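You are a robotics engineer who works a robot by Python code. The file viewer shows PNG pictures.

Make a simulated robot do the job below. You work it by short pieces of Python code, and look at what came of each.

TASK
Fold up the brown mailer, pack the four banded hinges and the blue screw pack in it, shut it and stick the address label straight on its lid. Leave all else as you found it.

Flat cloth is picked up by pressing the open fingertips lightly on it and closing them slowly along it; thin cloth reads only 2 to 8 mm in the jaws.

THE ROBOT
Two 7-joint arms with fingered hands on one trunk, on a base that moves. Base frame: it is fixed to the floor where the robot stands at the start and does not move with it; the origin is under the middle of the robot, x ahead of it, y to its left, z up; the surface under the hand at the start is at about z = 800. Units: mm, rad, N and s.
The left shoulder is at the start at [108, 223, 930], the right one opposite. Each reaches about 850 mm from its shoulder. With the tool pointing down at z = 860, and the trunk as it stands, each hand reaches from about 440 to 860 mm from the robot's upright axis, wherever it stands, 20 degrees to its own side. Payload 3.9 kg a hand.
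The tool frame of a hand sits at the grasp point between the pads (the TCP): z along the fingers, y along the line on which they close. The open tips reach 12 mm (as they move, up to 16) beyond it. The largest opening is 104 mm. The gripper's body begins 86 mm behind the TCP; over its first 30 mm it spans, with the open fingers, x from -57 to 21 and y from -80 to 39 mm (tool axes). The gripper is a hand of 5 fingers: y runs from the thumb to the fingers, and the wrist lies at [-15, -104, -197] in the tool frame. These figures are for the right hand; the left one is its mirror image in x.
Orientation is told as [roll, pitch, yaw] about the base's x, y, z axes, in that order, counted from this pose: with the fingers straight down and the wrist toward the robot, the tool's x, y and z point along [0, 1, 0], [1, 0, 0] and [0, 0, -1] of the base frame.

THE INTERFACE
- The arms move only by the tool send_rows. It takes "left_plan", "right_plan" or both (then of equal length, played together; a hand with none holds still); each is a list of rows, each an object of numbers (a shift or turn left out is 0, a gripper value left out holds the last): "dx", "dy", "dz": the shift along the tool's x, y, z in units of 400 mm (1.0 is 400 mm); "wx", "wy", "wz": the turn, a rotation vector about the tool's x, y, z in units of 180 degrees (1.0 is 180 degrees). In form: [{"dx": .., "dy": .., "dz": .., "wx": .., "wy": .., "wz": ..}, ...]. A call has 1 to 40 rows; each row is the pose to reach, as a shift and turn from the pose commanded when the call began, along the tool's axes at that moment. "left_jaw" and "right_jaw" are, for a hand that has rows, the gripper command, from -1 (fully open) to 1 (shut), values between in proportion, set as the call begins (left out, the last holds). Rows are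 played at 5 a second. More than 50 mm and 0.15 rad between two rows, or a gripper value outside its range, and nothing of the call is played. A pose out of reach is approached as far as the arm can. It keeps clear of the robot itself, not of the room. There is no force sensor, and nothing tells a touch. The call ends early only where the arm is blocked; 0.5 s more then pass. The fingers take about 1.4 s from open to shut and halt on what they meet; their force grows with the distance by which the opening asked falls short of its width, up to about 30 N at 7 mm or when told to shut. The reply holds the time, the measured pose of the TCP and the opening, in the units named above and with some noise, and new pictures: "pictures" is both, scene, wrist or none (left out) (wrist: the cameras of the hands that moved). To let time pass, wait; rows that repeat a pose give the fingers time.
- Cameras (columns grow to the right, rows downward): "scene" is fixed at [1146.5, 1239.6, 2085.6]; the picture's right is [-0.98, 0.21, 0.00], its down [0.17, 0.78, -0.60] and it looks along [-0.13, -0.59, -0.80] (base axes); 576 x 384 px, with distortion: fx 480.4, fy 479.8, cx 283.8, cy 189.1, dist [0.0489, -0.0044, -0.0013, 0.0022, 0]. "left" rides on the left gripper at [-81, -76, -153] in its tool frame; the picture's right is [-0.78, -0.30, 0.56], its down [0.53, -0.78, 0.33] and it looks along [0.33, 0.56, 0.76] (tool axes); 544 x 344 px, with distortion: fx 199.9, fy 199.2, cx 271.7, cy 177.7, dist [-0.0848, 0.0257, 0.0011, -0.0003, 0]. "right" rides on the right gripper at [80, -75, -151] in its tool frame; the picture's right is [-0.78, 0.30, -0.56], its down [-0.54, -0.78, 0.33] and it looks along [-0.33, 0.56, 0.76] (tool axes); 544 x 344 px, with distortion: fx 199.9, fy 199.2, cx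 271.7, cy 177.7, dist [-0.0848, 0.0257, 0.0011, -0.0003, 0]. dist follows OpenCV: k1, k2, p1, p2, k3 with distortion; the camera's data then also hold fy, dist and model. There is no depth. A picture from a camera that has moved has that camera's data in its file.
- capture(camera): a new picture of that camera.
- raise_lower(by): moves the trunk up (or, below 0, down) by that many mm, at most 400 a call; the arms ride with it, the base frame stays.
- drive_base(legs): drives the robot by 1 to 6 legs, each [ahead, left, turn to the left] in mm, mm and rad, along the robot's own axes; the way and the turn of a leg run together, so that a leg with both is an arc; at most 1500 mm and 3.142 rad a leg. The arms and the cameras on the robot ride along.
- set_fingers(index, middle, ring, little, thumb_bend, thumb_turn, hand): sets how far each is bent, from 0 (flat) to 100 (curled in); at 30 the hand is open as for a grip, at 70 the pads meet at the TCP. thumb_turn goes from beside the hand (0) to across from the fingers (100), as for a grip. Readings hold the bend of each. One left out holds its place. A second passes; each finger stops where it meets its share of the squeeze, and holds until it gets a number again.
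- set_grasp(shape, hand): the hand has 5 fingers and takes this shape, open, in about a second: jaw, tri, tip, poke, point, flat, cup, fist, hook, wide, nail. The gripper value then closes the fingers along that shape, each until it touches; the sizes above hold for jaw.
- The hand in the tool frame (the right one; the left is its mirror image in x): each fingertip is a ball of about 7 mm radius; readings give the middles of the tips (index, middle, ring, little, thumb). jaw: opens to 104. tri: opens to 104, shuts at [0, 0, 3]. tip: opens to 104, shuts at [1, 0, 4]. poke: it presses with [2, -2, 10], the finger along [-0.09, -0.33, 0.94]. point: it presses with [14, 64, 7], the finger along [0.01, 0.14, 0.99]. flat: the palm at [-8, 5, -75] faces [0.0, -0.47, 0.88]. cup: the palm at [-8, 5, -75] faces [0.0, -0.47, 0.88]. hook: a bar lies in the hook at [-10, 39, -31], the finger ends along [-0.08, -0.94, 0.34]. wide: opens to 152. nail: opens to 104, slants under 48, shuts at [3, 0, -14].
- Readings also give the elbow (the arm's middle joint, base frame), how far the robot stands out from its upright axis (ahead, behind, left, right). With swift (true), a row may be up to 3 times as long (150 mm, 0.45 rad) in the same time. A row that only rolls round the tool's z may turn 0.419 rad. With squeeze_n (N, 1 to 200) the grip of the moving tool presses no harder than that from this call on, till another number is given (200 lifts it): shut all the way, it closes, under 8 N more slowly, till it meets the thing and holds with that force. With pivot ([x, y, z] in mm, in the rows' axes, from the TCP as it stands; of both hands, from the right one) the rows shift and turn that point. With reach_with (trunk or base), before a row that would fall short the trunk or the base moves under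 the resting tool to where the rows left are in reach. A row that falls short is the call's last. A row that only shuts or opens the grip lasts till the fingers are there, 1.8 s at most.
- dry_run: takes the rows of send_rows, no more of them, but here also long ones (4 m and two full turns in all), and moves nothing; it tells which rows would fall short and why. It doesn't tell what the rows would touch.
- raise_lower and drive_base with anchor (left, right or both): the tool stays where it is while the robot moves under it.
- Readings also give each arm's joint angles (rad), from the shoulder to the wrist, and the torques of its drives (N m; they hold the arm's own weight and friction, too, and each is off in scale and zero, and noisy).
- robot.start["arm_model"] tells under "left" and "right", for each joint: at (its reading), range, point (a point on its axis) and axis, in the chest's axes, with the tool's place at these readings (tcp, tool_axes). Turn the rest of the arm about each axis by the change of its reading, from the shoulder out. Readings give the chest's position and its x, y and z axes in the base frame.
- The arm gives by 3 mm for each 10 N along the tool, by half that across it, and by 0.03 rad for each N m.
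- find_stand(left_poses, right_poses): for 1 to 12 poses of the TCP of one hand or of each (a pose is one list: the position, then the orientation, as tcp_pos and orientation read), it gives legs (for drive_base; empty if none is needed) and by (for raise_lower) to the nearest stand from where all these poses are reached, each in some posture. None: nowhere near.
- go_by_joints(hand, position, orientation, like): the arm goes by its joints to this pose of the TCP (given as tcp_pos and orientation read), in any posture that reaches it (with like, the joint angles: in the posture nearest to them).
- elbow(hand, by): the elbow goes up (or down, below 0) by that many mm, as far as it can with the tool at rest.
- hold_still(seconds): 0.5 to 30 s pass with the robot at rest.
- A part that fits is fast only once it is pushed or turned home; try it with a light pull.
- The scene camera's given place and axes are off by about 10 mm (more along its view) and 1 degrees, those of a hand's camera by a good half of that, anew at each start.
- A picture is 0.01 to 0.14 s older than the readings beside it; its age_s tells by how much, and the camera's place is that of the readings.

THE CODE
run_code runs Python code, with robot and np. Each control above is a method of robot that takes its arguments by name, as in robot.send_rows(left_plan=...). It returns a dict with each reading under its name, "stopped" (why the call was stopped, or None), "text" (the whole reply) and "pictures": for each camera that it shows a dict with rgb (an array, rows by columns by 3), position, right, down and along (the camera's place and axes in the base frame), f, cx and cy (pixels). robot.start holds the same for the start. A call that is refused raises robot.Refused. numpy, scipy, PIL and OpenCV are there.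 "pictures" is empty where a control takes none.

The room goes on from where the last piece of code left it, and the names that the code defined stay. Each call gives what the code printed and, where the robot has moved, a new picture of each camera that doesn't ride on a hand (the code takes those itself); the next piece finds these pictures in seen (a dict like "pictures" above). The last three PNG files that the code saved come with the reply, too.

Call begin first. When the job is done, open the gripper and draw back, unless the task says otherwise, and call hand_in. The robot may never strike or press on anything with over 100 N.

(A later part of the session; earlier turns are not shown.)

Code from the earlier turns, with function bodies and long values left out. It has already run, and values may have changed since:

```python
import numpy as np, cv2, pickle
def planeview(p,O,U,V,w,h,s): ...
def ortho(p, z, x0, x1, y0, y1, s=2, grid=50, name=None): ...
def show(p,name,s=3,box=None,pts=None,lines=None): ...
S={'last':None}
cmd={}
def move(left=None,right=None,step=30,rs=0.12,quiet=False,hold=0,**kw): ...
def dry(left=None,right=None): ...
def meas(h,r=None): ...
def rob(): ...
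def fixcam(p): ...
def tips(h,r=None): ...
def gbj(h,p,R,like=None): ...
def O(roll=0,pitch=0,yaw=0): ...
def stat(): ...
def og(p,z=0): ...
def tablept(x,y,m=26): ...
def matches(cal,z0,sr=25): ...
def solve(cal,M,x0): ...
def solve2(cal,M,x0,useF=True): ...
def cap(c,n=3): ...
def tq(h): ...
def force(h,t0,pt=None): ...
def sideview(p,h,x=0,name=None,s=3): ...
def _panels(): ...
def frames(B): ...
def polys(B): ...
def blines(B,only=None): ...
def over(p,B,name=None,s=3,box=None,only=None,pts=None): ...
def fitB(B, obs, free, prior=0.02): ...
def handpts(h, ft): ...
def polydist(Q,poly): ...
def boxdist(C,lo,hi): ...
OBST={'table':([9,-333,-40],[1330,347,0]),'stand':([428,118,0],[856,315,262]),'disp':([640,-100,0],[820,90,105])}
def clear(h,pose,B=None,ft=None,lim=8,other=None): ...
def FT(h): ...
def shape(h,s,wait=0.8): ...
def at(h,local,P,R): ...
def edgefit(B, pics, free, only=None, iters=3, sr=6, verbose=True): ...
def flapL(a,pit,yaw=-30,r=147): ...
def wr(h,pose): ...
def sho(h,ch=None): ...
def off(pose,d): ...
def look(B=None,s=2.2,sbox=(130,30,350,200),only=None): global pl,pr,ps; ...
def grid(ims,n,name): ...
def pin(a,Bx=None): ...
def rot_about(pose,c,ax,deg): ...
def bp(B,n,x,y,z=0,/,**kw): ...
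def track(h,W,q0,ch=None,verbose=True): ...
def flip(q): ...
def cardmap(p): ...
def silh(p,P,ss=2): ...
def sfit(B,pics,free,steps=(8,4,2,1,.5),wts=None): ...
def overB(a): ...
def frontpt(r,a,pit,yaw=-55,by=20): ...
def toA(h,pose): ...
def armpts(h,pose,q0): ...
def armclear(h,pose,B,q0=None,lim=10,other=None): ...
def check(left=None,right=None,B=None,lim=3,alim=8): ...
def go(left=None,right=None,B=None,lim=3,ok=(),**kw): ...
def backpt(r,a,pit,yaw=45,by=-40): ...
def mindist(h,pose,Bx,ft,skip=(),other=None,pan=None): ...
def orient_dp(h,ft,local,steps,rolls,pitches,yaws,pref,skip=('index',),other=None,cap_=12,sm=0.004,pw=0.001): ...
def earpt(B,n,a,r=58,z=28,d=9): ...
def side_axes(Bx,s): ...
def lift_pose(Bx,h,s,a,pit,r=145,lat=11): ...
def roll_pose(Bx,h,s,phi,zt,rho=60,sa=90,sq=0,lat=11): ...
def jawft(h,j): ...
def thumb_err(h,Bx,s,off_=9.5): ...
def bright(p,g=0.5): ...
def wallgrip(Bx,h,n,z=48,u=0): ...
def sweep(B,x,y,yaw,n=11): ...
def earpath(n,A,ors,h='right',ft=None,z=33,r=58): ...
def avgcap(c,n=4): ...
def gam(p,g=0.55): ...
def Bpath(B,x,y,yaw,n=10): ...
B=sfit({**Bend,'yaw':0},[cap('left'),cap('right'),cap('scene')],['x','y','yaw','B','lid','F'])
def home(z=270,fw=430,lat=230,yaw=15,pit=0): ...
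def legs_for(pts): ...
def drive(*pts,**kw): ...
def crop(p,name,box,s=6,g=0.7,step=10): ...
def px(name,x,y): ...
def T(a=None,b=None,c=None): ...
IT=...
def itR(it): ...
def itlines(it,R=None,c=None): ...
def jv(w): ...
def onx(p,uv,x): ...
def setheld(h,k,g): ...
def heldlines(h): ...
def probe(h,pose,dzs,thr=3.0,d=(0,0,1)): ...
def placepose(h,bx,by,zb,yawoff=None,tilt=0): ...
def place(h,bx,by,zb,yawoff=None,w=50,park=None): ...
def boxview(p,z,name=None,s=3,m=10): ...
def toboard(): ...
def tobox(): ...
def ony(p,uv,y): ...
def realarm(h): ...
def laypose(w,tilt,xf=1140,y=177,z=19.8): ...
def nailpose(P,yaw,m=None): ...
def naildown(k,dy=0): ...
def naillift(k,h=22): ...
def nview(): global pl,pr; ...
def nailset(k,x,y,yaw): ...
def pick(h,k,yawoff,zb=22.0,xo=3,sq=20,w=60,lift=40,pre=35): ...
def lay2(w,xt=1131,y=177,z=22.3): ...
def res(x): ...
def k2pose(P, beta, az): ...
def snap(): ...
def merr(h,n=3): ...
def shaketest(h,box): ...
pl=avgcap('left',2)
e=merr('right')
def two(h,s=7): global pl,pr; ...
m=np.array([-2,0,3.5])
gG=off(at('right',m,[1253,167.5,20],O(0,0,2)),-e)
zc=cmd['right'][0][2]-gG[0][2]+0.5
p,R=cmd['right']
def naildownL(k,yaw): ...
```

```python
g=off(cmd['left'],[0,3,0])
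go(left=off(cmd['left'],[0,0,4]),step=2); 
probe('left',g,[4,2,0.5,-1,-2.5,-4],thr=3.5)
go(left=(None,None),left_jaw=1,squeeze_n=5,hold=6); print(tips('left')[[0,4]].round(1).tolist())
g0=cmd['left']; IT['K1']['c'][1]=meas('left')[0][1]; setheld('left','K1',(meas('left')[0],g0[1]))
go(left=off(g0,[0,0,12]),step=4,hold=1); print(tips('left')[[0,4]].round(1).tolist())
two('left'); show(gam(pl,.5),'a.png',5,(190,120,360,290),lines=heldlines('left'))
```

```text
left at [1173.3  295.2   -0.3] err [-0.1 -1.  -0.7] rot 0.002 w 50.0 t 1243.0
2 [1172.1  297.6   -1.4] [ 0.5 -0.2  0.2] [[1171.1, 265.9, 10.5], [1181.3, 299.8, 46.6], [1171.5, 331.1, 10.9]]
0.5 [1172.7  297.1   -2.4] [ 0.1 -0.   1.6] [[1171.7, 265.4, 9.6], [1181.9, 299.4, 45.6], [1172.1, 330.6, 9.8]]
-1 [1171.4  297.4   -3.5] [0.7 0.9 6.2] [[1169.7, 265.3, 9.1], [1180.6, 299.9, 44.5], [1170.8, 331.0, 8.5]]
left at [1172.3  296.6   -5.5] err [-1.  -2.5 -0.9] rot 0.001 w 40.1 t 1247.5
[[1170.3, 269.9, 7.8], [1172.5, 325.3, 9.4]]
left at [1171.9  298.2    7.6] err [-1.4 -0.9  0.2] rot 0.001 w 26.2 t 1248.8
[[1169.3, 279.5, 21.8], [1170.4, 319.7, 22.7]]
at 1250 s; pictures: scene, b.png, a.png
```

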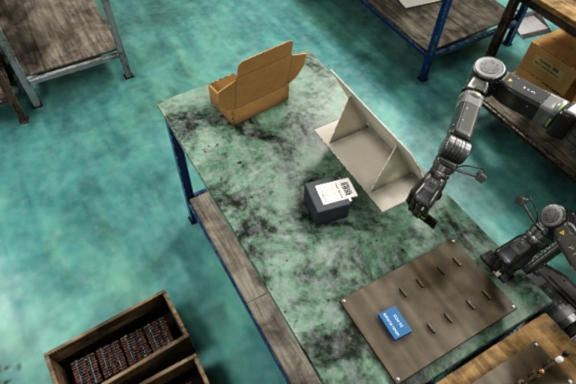

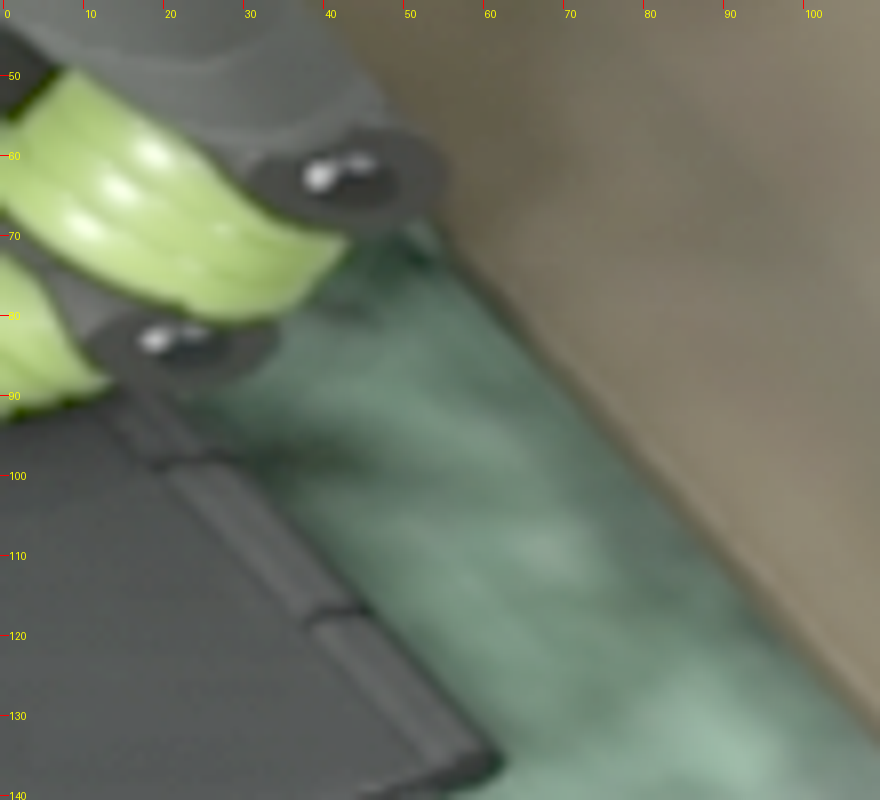

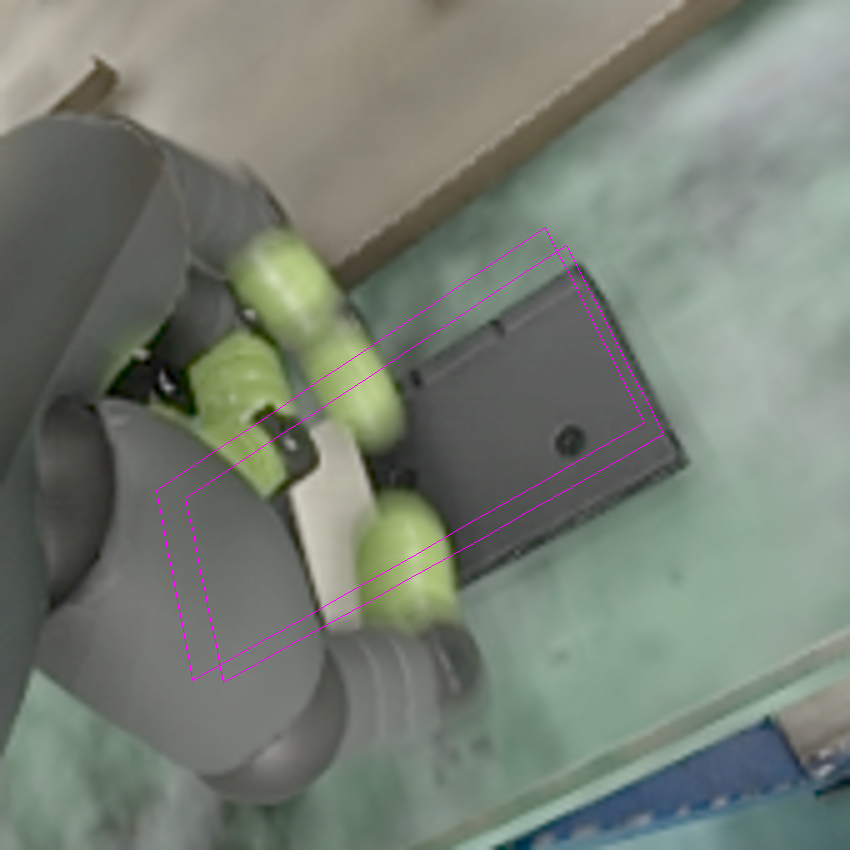

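```python
go(left=off(cmd['left'],[30,0,30]),left_jaw=jv(50),step=8,hold=3)
pl=avgcap('left',3)
I=ortho(gam(pl,.6),8,1110,1230,250,350,s=6,grid=10,name='a.png')
def findhole(p,z,c,rad=9,s=5):
    im=planeview(p,[c[0]+rad,c[1]+rad,z],[0,-1,0],[-1,0,0],2*rad,2*rad,s).astype(float).mean(2)
    g_=cv2.GaussianBlur(im,(0,0),1.2*s)-cv2.GaussianBlur(im,(0,0),3.5*s); k=int(2*s); g_[:k]=0;g_[-k:]=0;g_[:,:k]=0;g_[:,-k:]=0
    i,j=np.unravel_index(g_.argmin(),g_.shape); return np.array([c[0]+rad-i/s,c[1]+rad-j/s,z])
h2=findhole(pl,8,[1170,297],7); h1=findhole(pl,8,[1137,307],8); print(h2,h1)
```

```text
left at [1201.1  296.1   38.7] err [-2.2 -3.   1.3] rot 0.001 w 50.0 t 1251.5
[1172.4  299.     8. ] [1138.   309.6    8. ]
at 1252 s; pictures: scene, a.png
```

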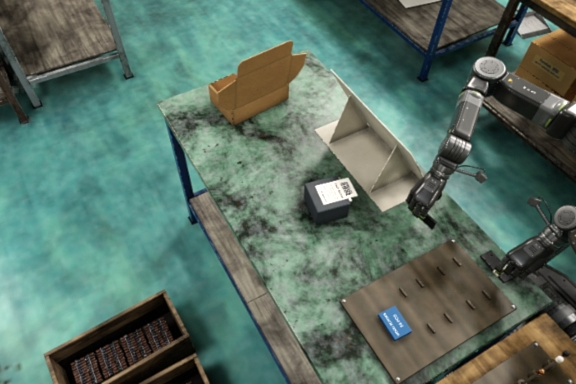

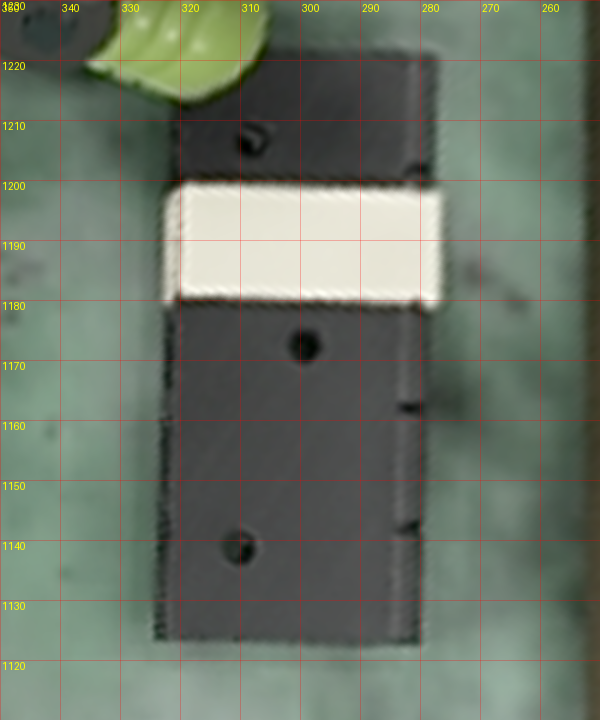

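```python
IT['K1'].update(c=[1172.4,299.5,4],yaw=88.3)
P=np.array([1172.4,299.5,8.]); g=at('left',FT('left')[[0,4]].mean(0),P,O(0,0,-91.7))
go(left=[off(g,[0,0,25]),off(g,[0,0,10])],step=8,hold=1); e=merr('left'); print(e.round(1)); g=off(g,-0.8*e*[1,1,0])
probe('left',g,[6,4,2.5,1,-0.5,-2,-3.5],thr=3.0)
go(left=(None,None),left_jaw=1,squeeze_n=7,hold=6); print(tips('left')[[0,4]].round(1).tolist())
pl0=cap('left')
g0=cmd['left']; setheld('left','K1',(meas('left')[0],g0[1]))
go(left=off(g0,[0,0,14]),step=7,hold=2); print(tips('left')[[0,4]].round(1).tolist())
pl=cap('left'); show(gam(pl0,.5),'a.png',5,(190,120,360,290)); show(gam(pl,.5),'b.png',5,(190,120,360,290),lines=heldlines('left'))
```

```text
left at [1172.4  298.     6.2] err [-1.1 -1.8  0.9] rot 0.004 w 50.0 t 1253.3
[-1.1 -1.7  1. ]
4 [1174.2  299.2   -1.7] [0.6 0.9 1.3] [[1172.3, 266.4, 10.5], [1183.8, 302.9, 44.6], [1173.7, 331.6, 11.5]]
2.5 [1173.8  298.5   -3.3] [-0.1  0.1  0.4] [[1171.9, 265.6, 8.9], [1183.4, 302.2, 43.0], [1173.3, 330.9, 9.9]]
1 [1174.4  299.6   -4. ] [0.5 0.8 1.7] [[1172.5, 266.7, 8.2], [1184.0, 303.3, 42.3], [1173.9, 332.0, 9.2]]
-0.5 [1172.   299.3   -4.7] [0.8 1.3 3.6] [[1170.2, 266.5, 7.6], [1181.6, 303.1, 41.6], [1171.6, 331.8, 8.4]]
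left at [1173.5  299.1   -5.3] err [-0.9 -2.  -0.1] rot 0.002 w 39.9 t 1258.8
[[1171.1, 272.9, 8.3], [1171.9, 327.2, 10.2]]
left at [1174.1  300.2    8.5] err [-0.3 -0.9 -0.3] rot 0.004 w 37.6 t 1259.8
[[1171.3, 273.1, 21.6], [1174.5, 326.3, 22.8]]
at 1260 s; pictures: scene, a.png, b.png
```

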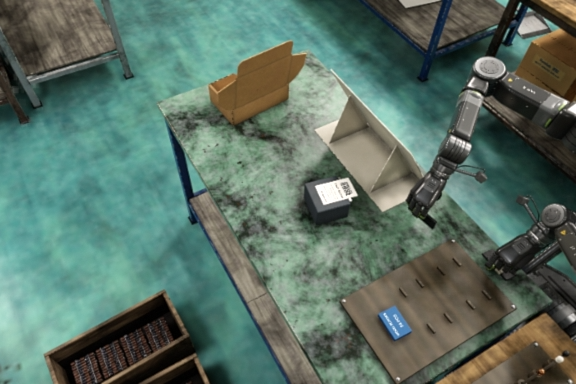

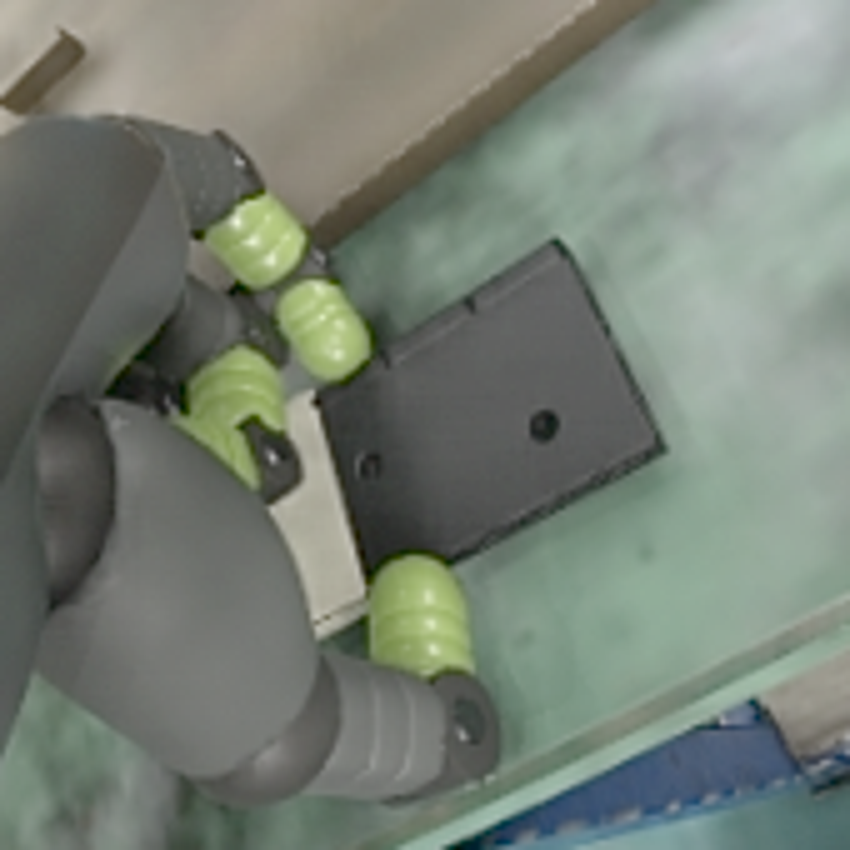

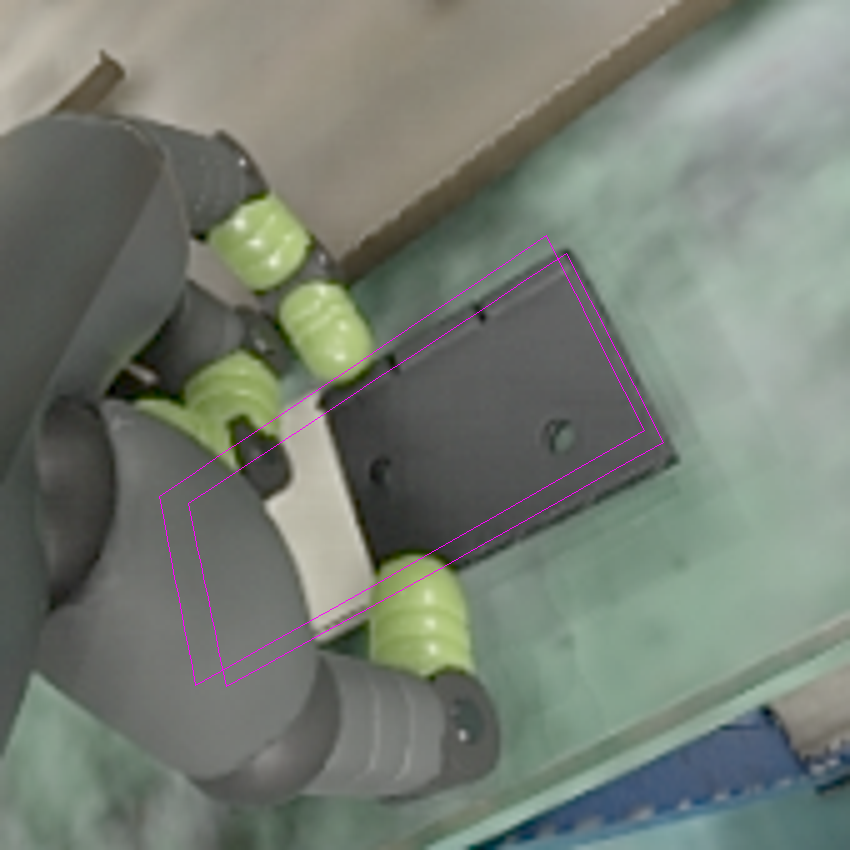

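```python
import inspect
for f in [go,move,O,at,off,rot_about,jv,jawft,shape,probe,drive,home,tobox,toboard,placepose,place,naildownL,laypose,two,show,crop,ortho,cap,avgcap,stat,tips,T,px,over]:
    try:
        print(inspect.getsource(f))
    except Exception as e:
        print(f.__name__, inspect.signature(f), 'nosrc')
stat()
```

```text
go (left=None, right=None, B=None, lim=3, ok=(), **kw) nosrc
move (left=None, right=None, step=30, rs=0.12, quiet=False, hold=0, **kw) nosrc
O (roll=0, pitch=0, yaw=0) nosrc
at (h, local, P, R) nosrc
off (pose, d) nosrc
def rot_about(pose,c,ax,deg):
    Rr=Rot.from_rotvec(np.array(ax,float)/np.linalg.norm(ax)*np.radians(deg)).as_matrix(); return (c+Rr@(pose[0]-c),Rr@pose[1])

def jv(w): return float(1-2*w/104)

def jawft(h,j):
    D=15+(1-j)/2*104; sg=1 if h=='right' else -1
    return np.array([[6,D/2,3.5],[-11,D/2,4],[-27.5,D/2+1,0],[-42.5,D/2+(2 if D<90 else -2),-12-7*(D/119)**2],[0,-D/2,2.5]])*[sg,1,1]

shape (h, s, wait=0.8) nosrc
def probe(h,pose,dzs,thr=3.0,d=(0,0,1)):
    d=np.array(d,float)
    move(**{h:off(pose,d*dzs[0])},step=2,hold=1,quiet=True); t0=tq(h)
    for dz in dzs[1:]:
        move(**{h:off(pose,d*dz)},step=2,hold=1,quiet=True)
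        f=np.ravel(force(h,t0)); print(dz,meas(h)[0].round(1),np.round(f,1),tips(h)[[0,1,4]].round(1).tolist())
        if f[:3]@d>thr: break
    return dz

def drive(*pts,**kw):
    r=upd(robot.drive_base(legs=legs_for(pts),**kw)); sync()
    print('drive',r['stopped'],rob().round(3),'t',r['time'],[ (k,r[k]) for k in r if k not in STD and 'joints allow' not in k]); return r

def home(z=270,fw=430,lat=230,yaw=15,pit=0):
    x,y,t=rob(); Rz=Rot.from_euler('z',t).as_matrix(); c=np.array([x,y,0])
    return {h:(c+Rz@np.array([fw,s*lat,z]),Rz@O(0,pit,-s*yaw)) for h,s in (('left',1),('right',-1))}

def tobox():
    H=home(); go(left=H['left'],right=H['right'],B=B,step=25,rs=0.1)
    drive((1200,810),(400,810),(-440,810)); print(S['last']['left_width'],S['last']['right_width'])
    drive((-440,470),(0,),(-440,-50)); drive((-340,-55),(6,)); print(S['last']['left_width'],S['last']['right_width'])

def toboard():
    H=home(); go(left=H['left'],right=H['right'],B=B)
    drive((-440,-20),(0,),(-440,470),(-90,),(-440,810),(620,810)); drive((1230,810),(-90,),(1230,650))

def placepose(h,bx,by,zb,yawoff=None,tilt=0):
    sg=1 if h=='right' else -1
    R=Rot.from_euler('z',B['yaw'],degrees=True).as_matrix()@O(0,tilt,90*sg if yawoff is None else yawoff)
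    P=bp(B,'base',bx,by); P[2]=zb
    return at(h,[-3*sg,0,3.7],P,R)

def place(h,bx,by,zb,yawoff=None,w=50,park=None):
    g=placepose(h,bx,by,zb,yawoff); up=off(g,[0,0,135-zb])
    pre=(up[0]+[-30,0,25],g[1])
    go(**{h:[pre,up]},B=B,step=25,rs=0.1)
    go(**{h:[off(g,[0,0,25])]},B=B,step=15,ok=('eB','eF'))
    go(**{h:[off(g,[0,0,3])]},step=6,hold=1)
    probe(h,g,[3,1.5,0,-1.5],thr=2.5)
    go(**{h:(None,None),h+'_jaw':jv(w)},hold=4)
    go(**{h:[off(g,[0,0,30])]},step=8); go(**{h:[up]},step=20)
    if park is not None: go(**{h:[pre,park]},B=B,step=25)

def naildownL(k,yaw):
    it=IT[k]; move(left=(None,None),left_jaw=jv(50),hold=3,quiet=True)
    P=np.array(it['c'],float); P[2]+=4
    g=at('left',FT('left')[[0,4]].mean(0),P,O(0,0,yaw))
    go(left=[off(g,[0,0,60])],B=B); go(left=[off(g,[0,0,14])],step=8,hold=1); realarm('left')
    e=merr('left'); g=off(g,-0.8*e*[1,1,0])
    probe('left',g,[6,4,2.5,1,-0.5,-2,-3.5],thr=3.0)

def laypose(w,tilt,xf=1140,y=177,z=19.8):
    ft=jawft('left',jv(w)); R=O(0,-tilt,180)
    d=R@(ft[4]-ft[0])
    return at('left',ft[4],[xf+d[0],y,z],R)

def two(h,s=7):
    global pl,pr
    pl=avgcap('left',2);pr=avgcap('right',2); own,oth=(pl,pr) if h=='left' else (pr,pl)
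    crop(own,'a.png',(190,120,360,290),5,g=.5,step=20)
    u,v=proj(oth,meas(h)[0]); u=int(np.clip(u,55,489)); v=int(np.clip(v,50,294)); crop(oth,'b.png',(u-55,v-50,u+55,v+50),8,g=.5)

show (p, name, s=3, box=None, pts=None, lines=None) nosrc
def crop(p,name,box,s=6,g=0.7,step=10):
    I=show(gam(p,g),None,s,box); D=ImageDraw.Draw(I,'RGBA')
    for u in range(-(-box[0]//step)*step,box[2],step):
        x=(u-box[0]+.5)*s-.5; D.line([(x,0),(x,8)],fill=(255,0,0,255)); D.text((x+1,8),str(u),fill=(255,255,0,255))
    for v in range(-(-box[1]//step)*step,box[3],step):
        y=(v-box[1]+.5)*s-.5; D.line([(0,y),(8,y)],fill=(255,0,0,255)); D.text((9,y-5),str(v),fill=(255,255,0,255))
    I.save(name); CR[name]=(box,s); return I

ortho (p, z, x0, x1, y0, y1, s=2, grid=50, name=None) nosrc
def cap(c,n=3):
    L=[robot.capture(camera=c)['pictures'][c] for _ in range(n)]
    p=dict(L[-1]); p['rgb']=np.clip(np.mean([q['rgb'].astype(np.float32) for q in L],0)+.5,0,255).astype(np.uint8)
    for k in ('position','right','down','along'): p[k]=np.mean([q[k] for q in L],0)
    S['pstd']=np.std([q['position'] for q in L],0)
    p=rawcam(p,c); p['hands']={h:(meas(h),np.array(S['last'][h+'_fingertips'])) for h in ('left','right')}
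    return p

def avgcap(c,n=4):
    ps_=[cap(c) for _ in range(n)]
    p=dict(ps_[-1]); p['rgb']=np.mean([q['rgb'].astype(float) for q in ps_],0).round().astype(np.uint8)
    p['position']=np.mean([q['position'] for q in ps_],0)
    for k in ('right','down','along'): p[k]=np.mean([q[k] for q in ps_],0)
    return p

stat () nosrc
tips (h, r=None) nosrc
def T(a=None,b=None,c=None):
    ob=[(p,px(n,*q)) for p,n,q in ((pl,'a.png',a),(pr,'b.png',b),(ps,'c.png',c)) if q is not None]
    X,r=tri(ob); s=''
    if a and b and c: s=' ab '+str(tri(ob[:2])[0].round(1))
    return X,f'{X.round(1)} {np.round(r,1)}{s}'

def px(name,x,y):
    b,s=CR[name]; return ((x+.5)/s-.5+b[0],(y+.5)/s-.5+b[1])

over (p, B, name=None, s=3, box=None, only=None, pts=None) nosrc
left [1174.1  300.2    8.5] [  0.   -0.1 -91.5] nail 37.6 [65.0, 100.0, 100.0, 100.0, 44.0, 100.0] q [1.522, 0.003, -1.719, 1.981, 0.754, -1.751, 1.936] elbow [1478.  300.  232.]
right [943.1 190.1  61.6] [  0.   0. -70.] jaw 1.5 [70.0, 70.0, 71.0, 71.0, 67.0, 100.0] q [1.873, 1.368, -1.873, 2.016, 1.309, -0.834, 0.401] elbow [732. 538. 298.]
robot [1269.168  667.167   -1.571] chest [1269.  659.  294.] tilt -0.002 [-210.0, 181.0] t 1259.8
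at 1260 s; pictures: none, as the robot has not moved
```

```python
pl=avgcap('left',2);pr=avgcap('right',2); ps=cap('scene')
show(gam(pl,.6),'a.png',2); show(gam(pr,.6),'b.png',2); show(gam(ps,.7),'c.png',2); print(S['last']['left_width'],S['last']['right_width'])
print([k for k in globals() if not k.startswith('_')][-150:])
```

```text
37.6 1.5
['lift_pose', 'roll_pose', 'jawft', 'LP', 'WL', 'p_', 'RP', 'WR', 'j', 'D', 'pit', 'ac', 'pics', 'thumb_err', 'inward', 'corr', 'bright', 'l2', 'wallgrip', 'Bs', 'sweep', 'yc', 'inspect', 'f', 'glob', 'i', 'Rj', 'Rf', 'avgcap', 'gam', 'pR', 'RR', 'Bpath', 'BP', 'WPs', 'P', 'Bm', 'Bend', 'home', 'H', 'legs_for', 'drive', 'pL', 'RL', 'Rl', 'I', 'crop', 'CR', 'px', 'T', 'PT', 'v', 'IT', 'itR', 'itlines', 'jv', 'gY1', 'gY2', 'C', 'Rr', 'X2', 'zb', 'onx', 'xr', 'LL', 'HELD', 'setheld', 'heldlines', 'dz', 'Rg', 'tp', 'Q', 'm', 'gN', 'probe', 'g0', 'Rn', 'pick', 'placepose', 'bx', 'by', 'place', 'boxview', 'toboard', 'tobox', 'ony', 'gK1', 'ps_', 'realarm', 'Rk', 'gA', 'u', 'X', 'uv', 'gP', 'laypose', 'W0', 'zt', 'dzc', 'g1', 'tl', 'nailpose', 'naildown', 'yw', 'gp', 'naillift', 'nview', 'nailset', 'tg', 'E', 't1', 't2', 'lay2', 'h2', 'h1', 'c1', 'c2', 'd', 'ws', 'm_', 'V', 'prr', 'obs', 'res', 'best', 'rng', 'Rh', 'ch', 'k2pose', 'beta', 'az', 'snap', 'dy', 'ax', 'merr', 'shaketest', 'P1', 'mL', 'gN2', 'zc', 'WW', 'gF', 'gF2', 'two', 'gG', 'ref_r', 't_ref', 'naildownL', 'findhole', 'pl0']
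at 1260 s; pictures: a.png, b.png, c.png
```

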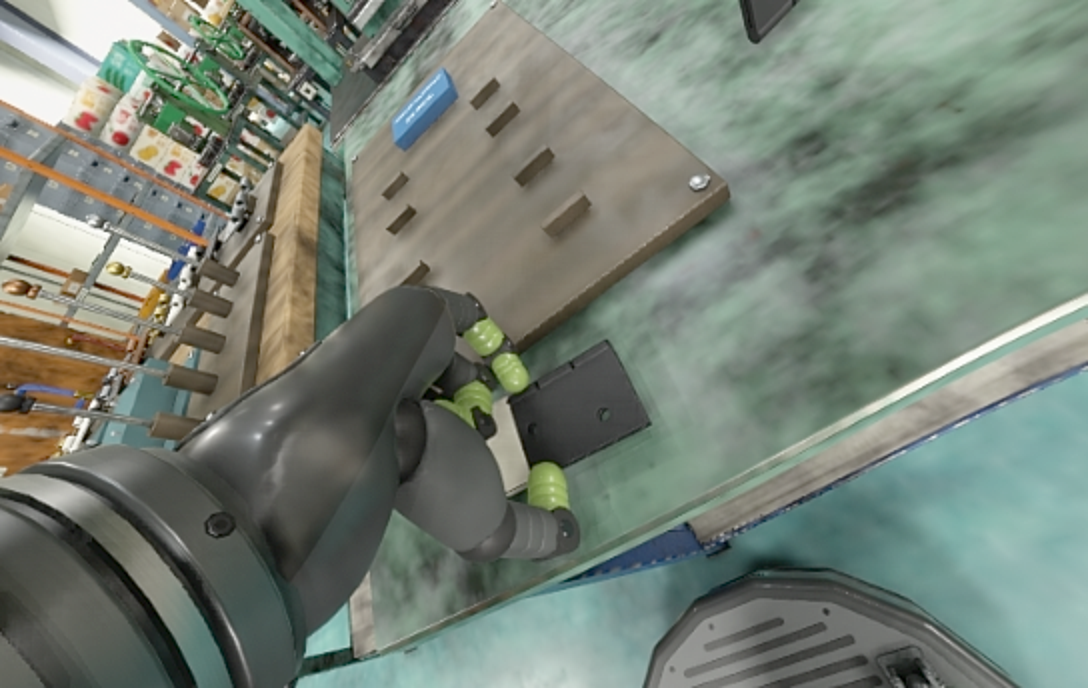

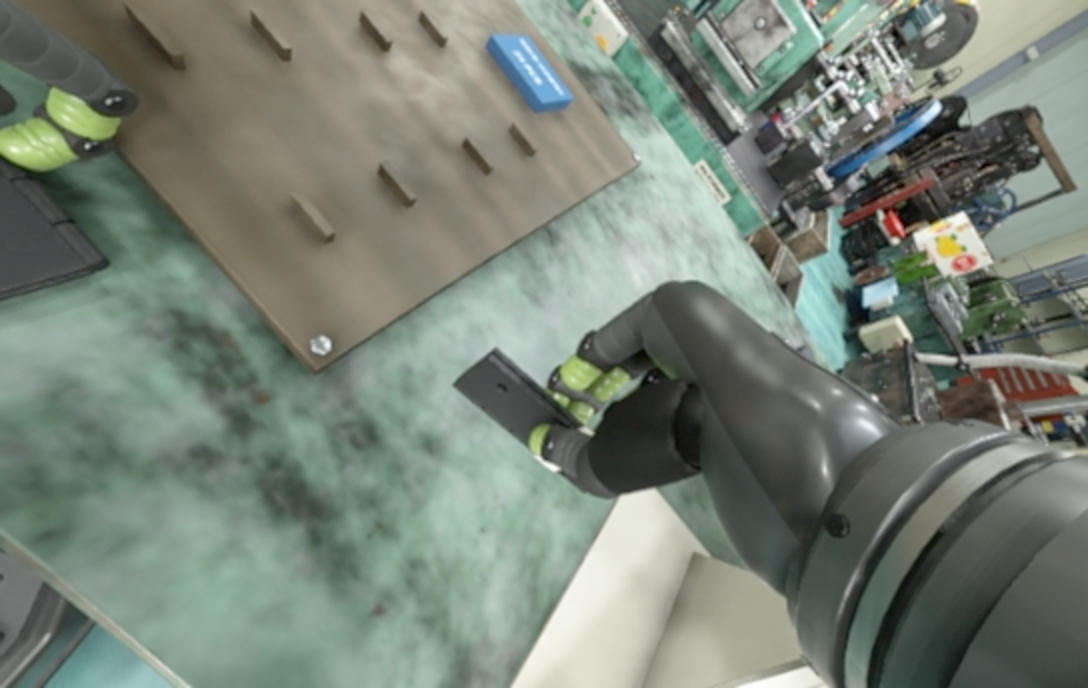

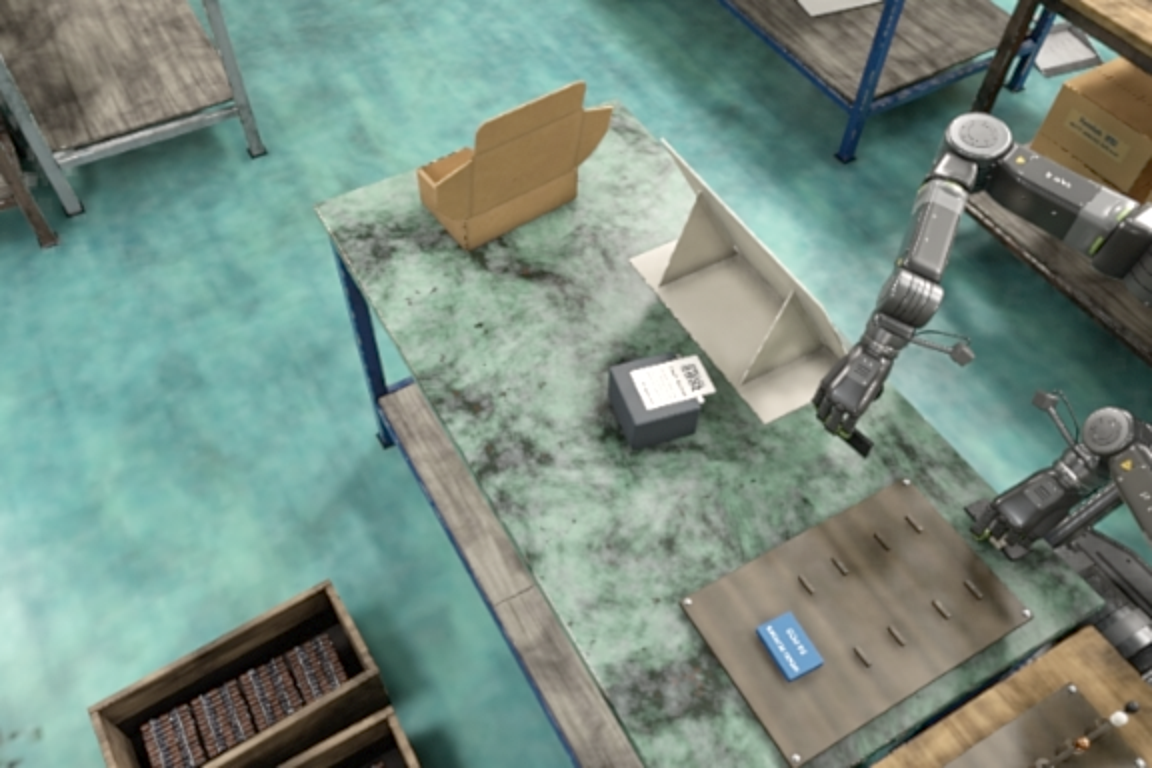

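```python
print(IT); print(tips('left').round(1)); print(tips('right').round(1)); print(OBST)
crop(pl,'a.png',(220,150,340,260),8,g=.5,step=10)
crop(pr,'b.png',(0,30,100,160),8,g=.5,step=10)
```

```text
{'Y1': {'c': [1099.7, 158.5, 24], 'yaw': 0, 'pit': 0, 'sz': (41, 100, 8.5)}, 'K1': {'c': [1172.4, 299.5, 4], 'yaw': 88.3, 'pit': 0, 'sz': (41, 100, 8.5)}, 'K2': {'c': [1228.3, 167.5, 25], 'yaw': 2, 'pit': 0, 'sz': (41, 100, 8.5)}, 'Y2': {'c': [1227.5, 168.5, 26], 'yaw': -1, 'pit': 0, 'sz': (41, 100, 8.5)}, 'P': {'c': [1171, -83, 19], 'yaw': -4, 'pit': 0, 'sz': (82, 56, 15)}}
[[1171.3  273.1   21.6]
 [1182.7  301.6   67.4]
 [1199.3  303.3   74.5]
 [1210.8  305.8   78.5]
 [1174.5  326.3   22.8]]
[[950.8 184.5  57.5]
 [934.4 181.2  57.2]
 [917.6 177.6  62.2]
 [906.2 170.9  73.9]
 [940.2 200.   59.6]]
{'table': ([9, -333, -40], [1330, 347, 0]), 'stand': ([428, 118, 0], [858, 200, 262]), 'disp': ([640, -100, 0], [820, 90, 105]), 'stand2': ([428, 200, 0], [858, 240, 205]), 'stand3': ([428, 240, 0], [858, 280, 135]), 'stand4': ([428, 280, 0], [858, 320, 70]), 'bench': ([1344, -330, 0], [2200, 285, 50]), 'pin0': ([1442, 139, 0], [1468, 167, 180]), 'pin1': ([1442, 89, 0], [1468, 117, 220]), 'pin2': ([1442, 36, 0], [1468, 64, 217]), 'pin3': ([1442, -14, 0], [1468, 14, 160]), 'pin4': ([1442, -64, 0], [1468, -36, 186])}
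at 1260 s; pictures: a.png, b.png
```

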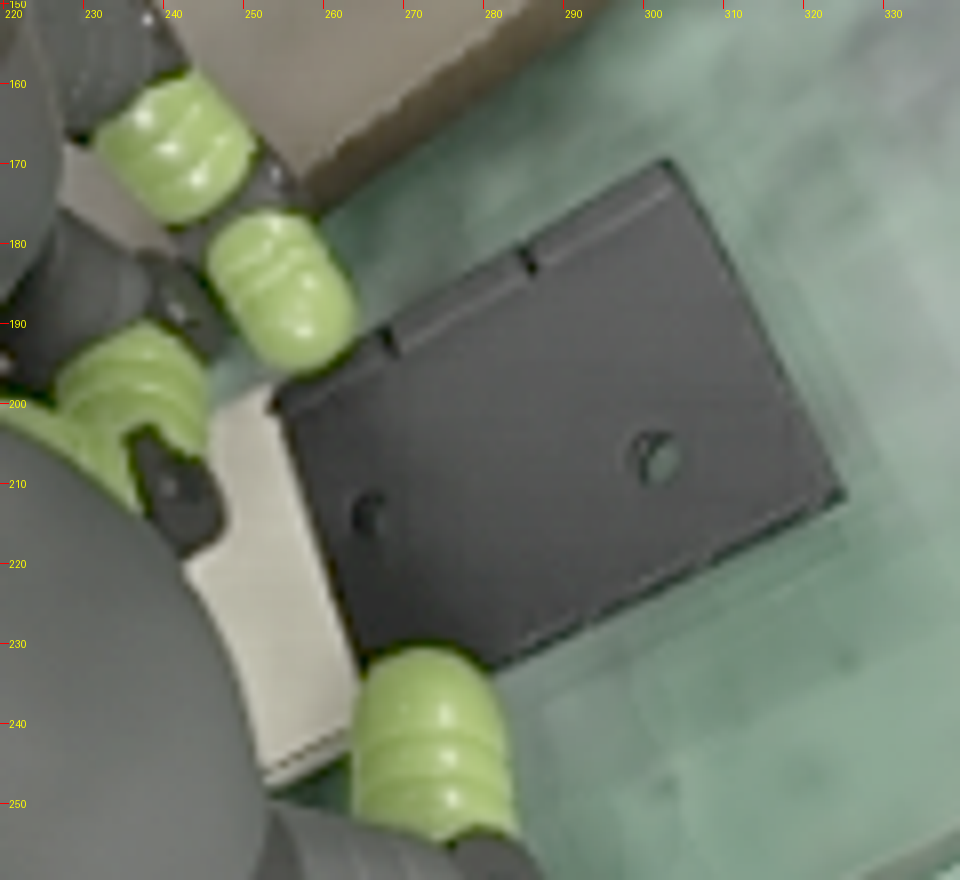

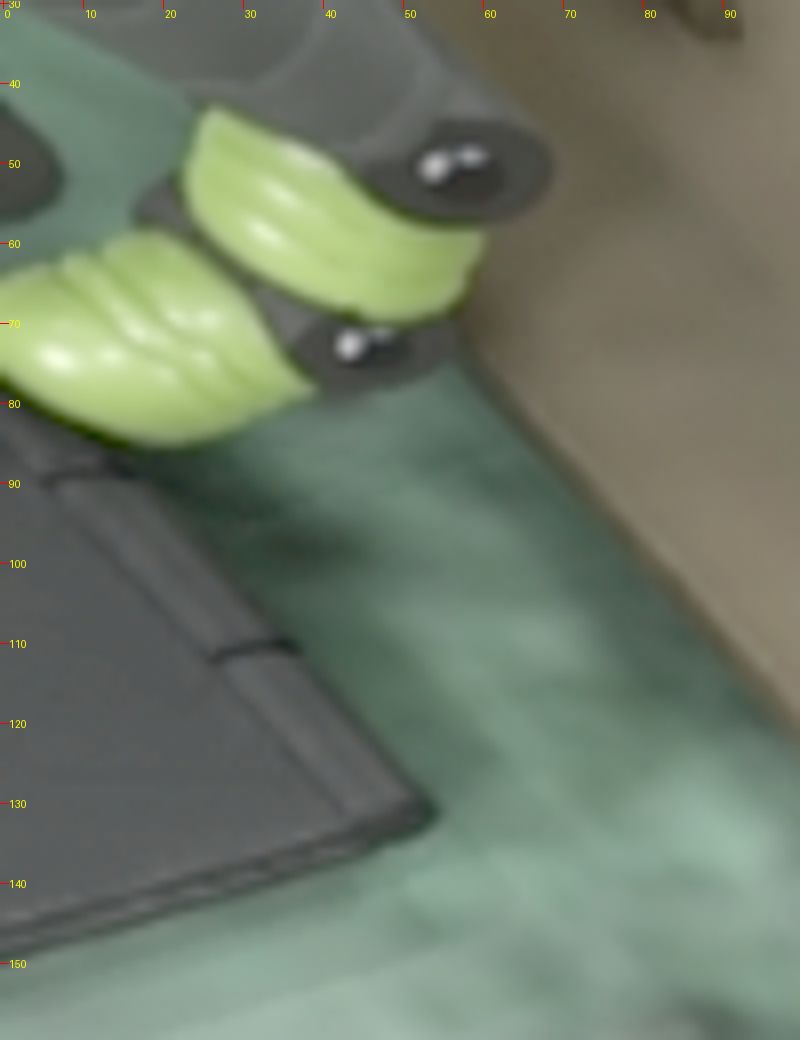

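```python
m=np.array([FT('left')[0],FT('left')[4]]).mean(0); print(m, cmd['left'][0])
tl=tips('left')[[0,4]].mean(0); p0,R0=meas('left'); m=R0.T@(tl-p0); print(m)
def npl(x,y,z,yaw): return at('left',m,[x,y,z],O(0,0,yaw))
path=[npl(tl[0],tl[1],38,-91.7),npl(1120,240,39,-135),npl(1083,169,40,-180)]
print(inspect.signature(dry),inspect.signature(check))
print(dry(left=path))
print(check(left=path,B=B))
```

```text
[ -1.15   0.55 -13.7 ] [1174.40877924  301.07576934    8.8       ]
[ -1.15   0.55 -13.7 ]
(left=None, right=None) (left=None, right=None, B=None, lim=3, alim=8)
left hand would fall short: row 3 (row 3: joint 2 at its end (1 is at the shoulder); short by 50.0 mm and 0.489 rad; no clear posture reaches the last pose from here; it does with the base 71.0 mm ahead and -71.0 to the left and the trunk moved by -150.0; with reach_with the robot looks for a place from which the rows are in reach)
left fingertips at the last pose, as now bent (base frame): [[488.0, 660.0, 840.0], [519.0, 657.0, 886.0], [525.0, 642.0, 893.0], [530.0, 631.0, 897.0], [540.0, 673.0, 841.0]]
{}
at 1260 s; pictures: scene
```

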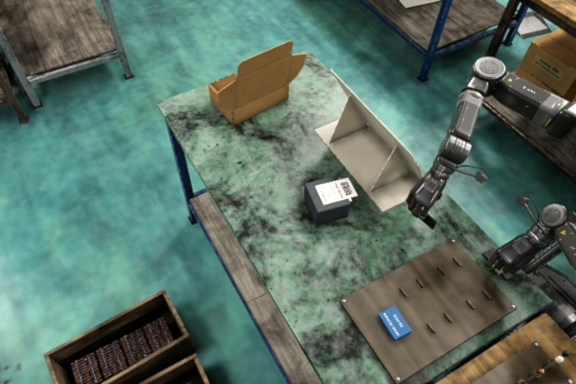

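```python
path=[npl(tl[0],tl[1],38,-91.7),npl(1190,240,39,-135),npl(1203,169,40,-180),npl(1203,169,25,-180)]
print(dry(left=path))
print(check(left=path,B=B))
print(wr('left',path[-1]), sho('left'))
```

```text
left hand would fall short: row 3, 4 (row 3: joint 2, 6 at its end (1 is at the shoulder); short by 9.0 mm and 0.087 rad; the last pose is in reach with the trunk moved by -150.0 mm; with reach_with the robot looks for a place from which the rows are in reach)
left fingertips at the last pose, as now bent (base frame): [[453.0, 774.0, 825.0], [483.0, 771.0, 871.0], [490.0, 757.0, 878.0], [495.0, 746.0, 882.0], [505.0, 788.0, 826.0]]
{}
[1184.13270074   64.72200284  208.19535837] [1492.2126348   622.84619329  289.9841    ]
at 1260 s; pictures: scene
```

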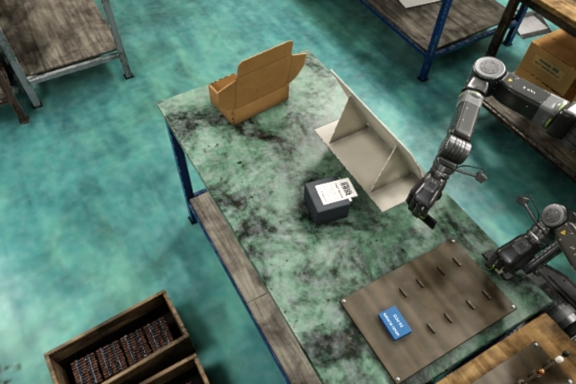

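```python
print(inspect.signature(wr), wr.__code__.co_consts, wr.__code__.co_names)
print(wr('left',cmd['left']), cmd['left'][1].round(2), path[-1][1].round(2), path[-1][0])
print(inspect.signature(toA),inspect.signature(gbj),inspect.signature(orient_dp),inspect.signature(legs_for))
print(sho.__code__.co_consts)
```

```text
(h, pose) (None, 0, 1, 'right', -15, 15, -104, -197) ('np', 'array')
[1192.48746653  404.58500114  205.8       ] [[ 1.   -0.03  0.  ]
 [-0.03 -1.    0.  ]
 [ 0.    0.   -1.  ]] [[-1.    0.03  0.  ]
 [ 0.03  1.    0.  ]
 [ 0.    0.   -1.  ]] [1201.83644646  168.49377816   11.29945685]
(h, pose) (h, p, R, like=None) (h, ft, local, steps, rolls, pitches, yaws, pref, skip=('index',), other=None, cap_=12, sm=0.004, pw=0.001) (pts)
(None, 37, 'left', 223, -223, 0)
at 1260 s; pictures: none, as the robot has not moved
```

```python
import types,dis
def gnames(co):
    s=set(i.argval for i in dis.get_instructions(co) if i.opname in('LOAD_GLOBAL',))
    for c in co.co_consts:
        if isinstance(c,types.CodeType): s|=gnames(c)
    return s
used={}
for k_,f_ in list(globals().items()):
    if isinstance(f_,types.FunctionType) and f_.__globals__ is globals():
        for n_ in gnames(f_.__code__):
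            if n_ in globals() and not callable(globals()[n_]) and not isinstance(globals()[n_],types.ModuleType): used.setdefault(n_,[]).append(k_)
for k_,v_ in used.items(): print(k_,v_[:6])
R0=np.array([[0,1,0],[1,0,0],[0,0,-1.]])
print(O(0,0,-91.7).round(2)); stat()
```

```text
R0 ['ori2R', 'R2ori']
S ['upd', 'meas', 'cap', 'move', 'chest', 'rob']
RW ['meas', 'chest', 'b2w', 'w2b', 'rawcam', 'gbj']
cmd ['sync', 'norm_wp', 'move', 'dry', 'check', 'f']
robot ['cap', 'move', 'dry', 'gbj', 'shape', 'drive']
CAL ['fixcam', 'solve', 'solve2']
STD ['move', 'drive']
AM ['fk_chest', 'ik']
TW ['b2w', 'w2b']
TH ['rob']
Y1 ['og', 'matches']
Y0 ['og']
X1 ['og', 'matches']
X0 ['og']
PAN ['frames', 'polys', 'clear', 'edgefit', 'armclear', 'mindist']
ZT ['frames']
OBST ['clear', 'armclear', 'mindist', 'realarm']
B ['flapL', 'pin', 'backpt', 'overB', 'frontpt', 'earpath']
fl ['flapL', 'frontpt']
pr ['look', 'T', 'nview', 'two']
pl ['look', 'T', 'nview', 'two']
ps ['look', 'T']
fr ['backpt']
seeds ['toA']
IT ['f', 'setheld', 'heldlines', 'pick', 'naildown', 'nailset']
CR ['crop', 'px']
HELD ['setheld', 'heldlines']
obs ['res']
Rh ['k2pose']
ch ['k2pose']
ims ['snap']
m ['npl']
[[ 1.   -0.03  0.  ]
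 [-0.03 -1.    0.  ]
 [ 0.    0.   -1.  ]]
left [1174.1  300.2    8.5] [  0.   -0.1 -91.5] nail 37.6 [65.0, 100.0, 100.0, 100.0, 44.0, 100.0] q [1.522, 0.003, -1.719, 1.981, 0.754, -1.751, 1.936] elbow [1478.  300.  232.]
right [943.1 190.1  61.6] [  0.   0. -70.] jaw 1.5 [70.0, 70.0, 71.0, 71.0, 67.0, 100.0] q [1.873, 1.368, -1.873, 2.016, 1.309, -0.834, 0.401] elbow [732. 538. 298.]
robot [1269.168  667.167   -1.571] chest [1269.  659.  294.] tilt -0.002 [-210.0, 181.0] t 1259.8
at 1260 s; pictures: none, as the robot has not moved
```

```python
mN=np.array([-1.15,0.55,-13.7])
def npl(x,y,z,yaw): return at('left',mN,[x,y,z],O(0,0,yaw))
path=[npl(tl[0],tl[1],38,-91.7),npl(1120,240,39,-135),npl(1083,169,40,-180),npl(1083,169,24,-180)]
print(path[0][0],wr('left',path[-1]))
print(dry(left=path))
print(check(left=path,B=B))
```

```text
[1174.07094056  300.1892675    24.3       ] [1187.55  152.85  207.3 ]
every row is in reach
left fingertips at the last pose, as now bent (base frame): [[521.0, 640.0, 824.0], [523.0, 671.0, 870.0], [537.0, 678.0, 877.0], [548.0, 684.0, 881.0], [506.0, 692.0, 825.0]]
{}
at 1260 s; pictures: scene
```

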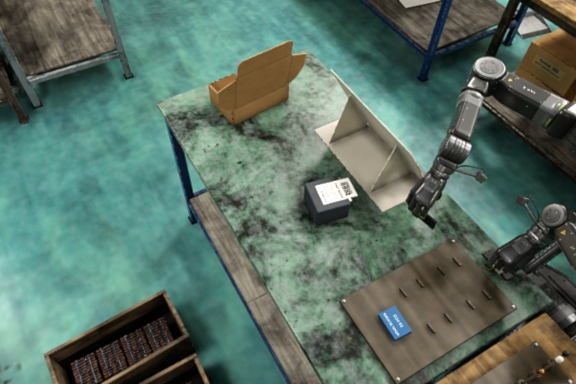

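```python
go(left=path[:3],step=8,rs=0.05,hold=1); print(S['last']['left_width'],tips('left')[[0,4]].round(1).tolist())
two('left')
```

```text
left at [1082.   166.6   25.6] err [-1.6 -1.2 -0.7] rot 0.007 w 37.1 t 1267.1
37.1 [[1054.7, 168.6, 38.6], [1108.6, 168.7, 40.3]]
at 1267 s; pictures: scene, a.png, b.png
```

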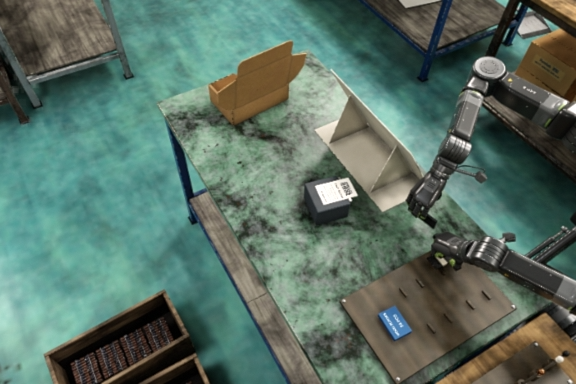

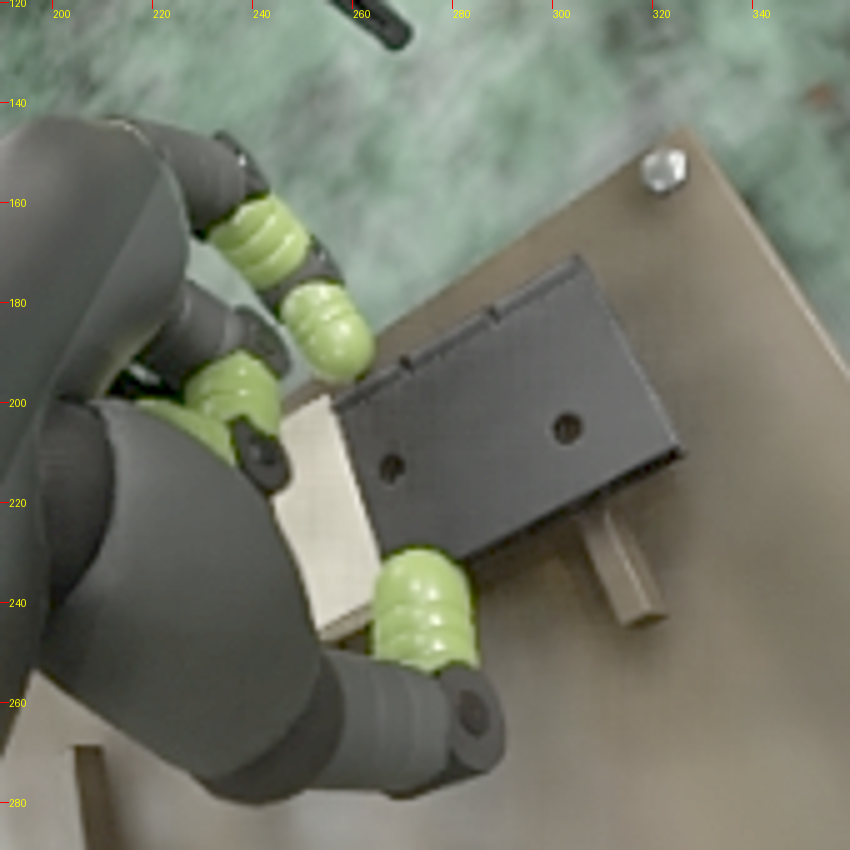

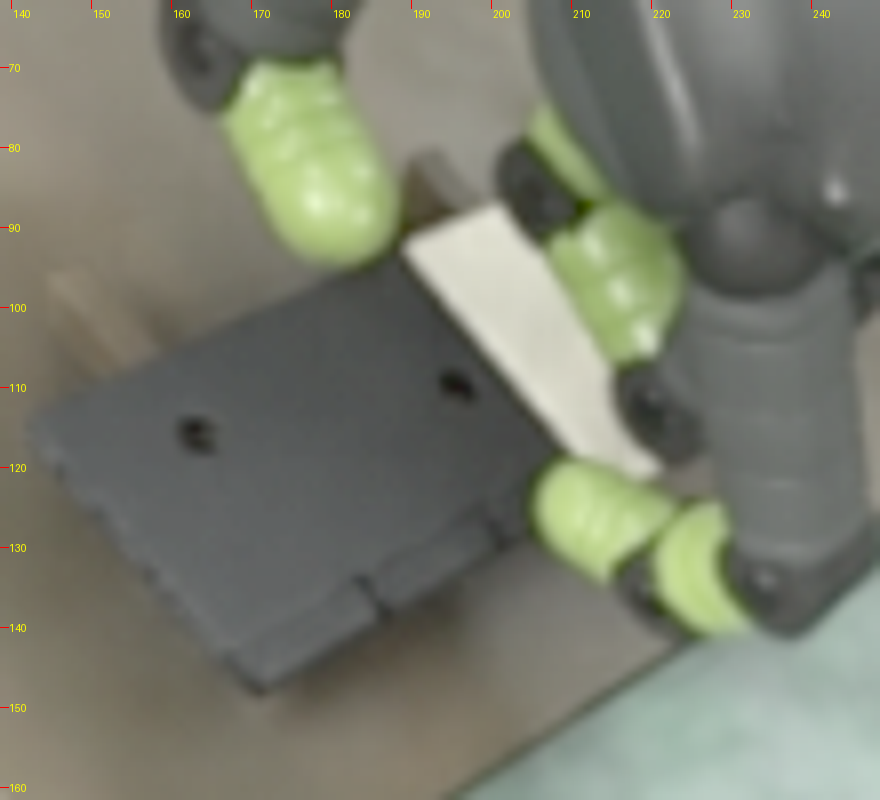

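```python
g=npl(1085,169,35.5,-180)
g2=rot_about(g,np.array([1093,169,21.5]),[0,1,0],-12)
print(dry(left=[g,g2]))
go(left=[g,g2],step=3,rs=0.04,hold=1); print(S['last']['left_width'],tips('left')[[0,4]].round(1).tolist())
go(left=(None,None),left_jaw=jv(52),hold=4)
go(left=[off(g2,[0,0,15]),npl(1085,169,75,-180)],step=8,rs=0.06,hold=1)
two('left')
```

```text
every row is in reach
left fingertips at the last pose, as now bent (base frame): [[521.0, 640.0, 828.0], [526.0, 662.0, 879.0], [541.0, 667.0, 886.0], [552.0, 671.0, 890.0], [505.0, 690.0, 841.0]]
left at [1083.5  165.4   20.4] err [-2.1 -2.4  0.2] rot 0.005 w 37.4 t 1269.1
37.4 [[1054.1, 167.5, 27.4], [1106.9, 167.6, 40.1]]
left at [1085.   166.6   20.1] err [-0.6 -1.2 -0.1] rot 0.004 w 51.6 t 1270.9
left at [1083.6  166.5   60.8] err [-1.9 -1.3 -0.5] rot 0.002 w 51.6 t 1272.7
at 1273 s; pictures: scene, a.png, b.png
```

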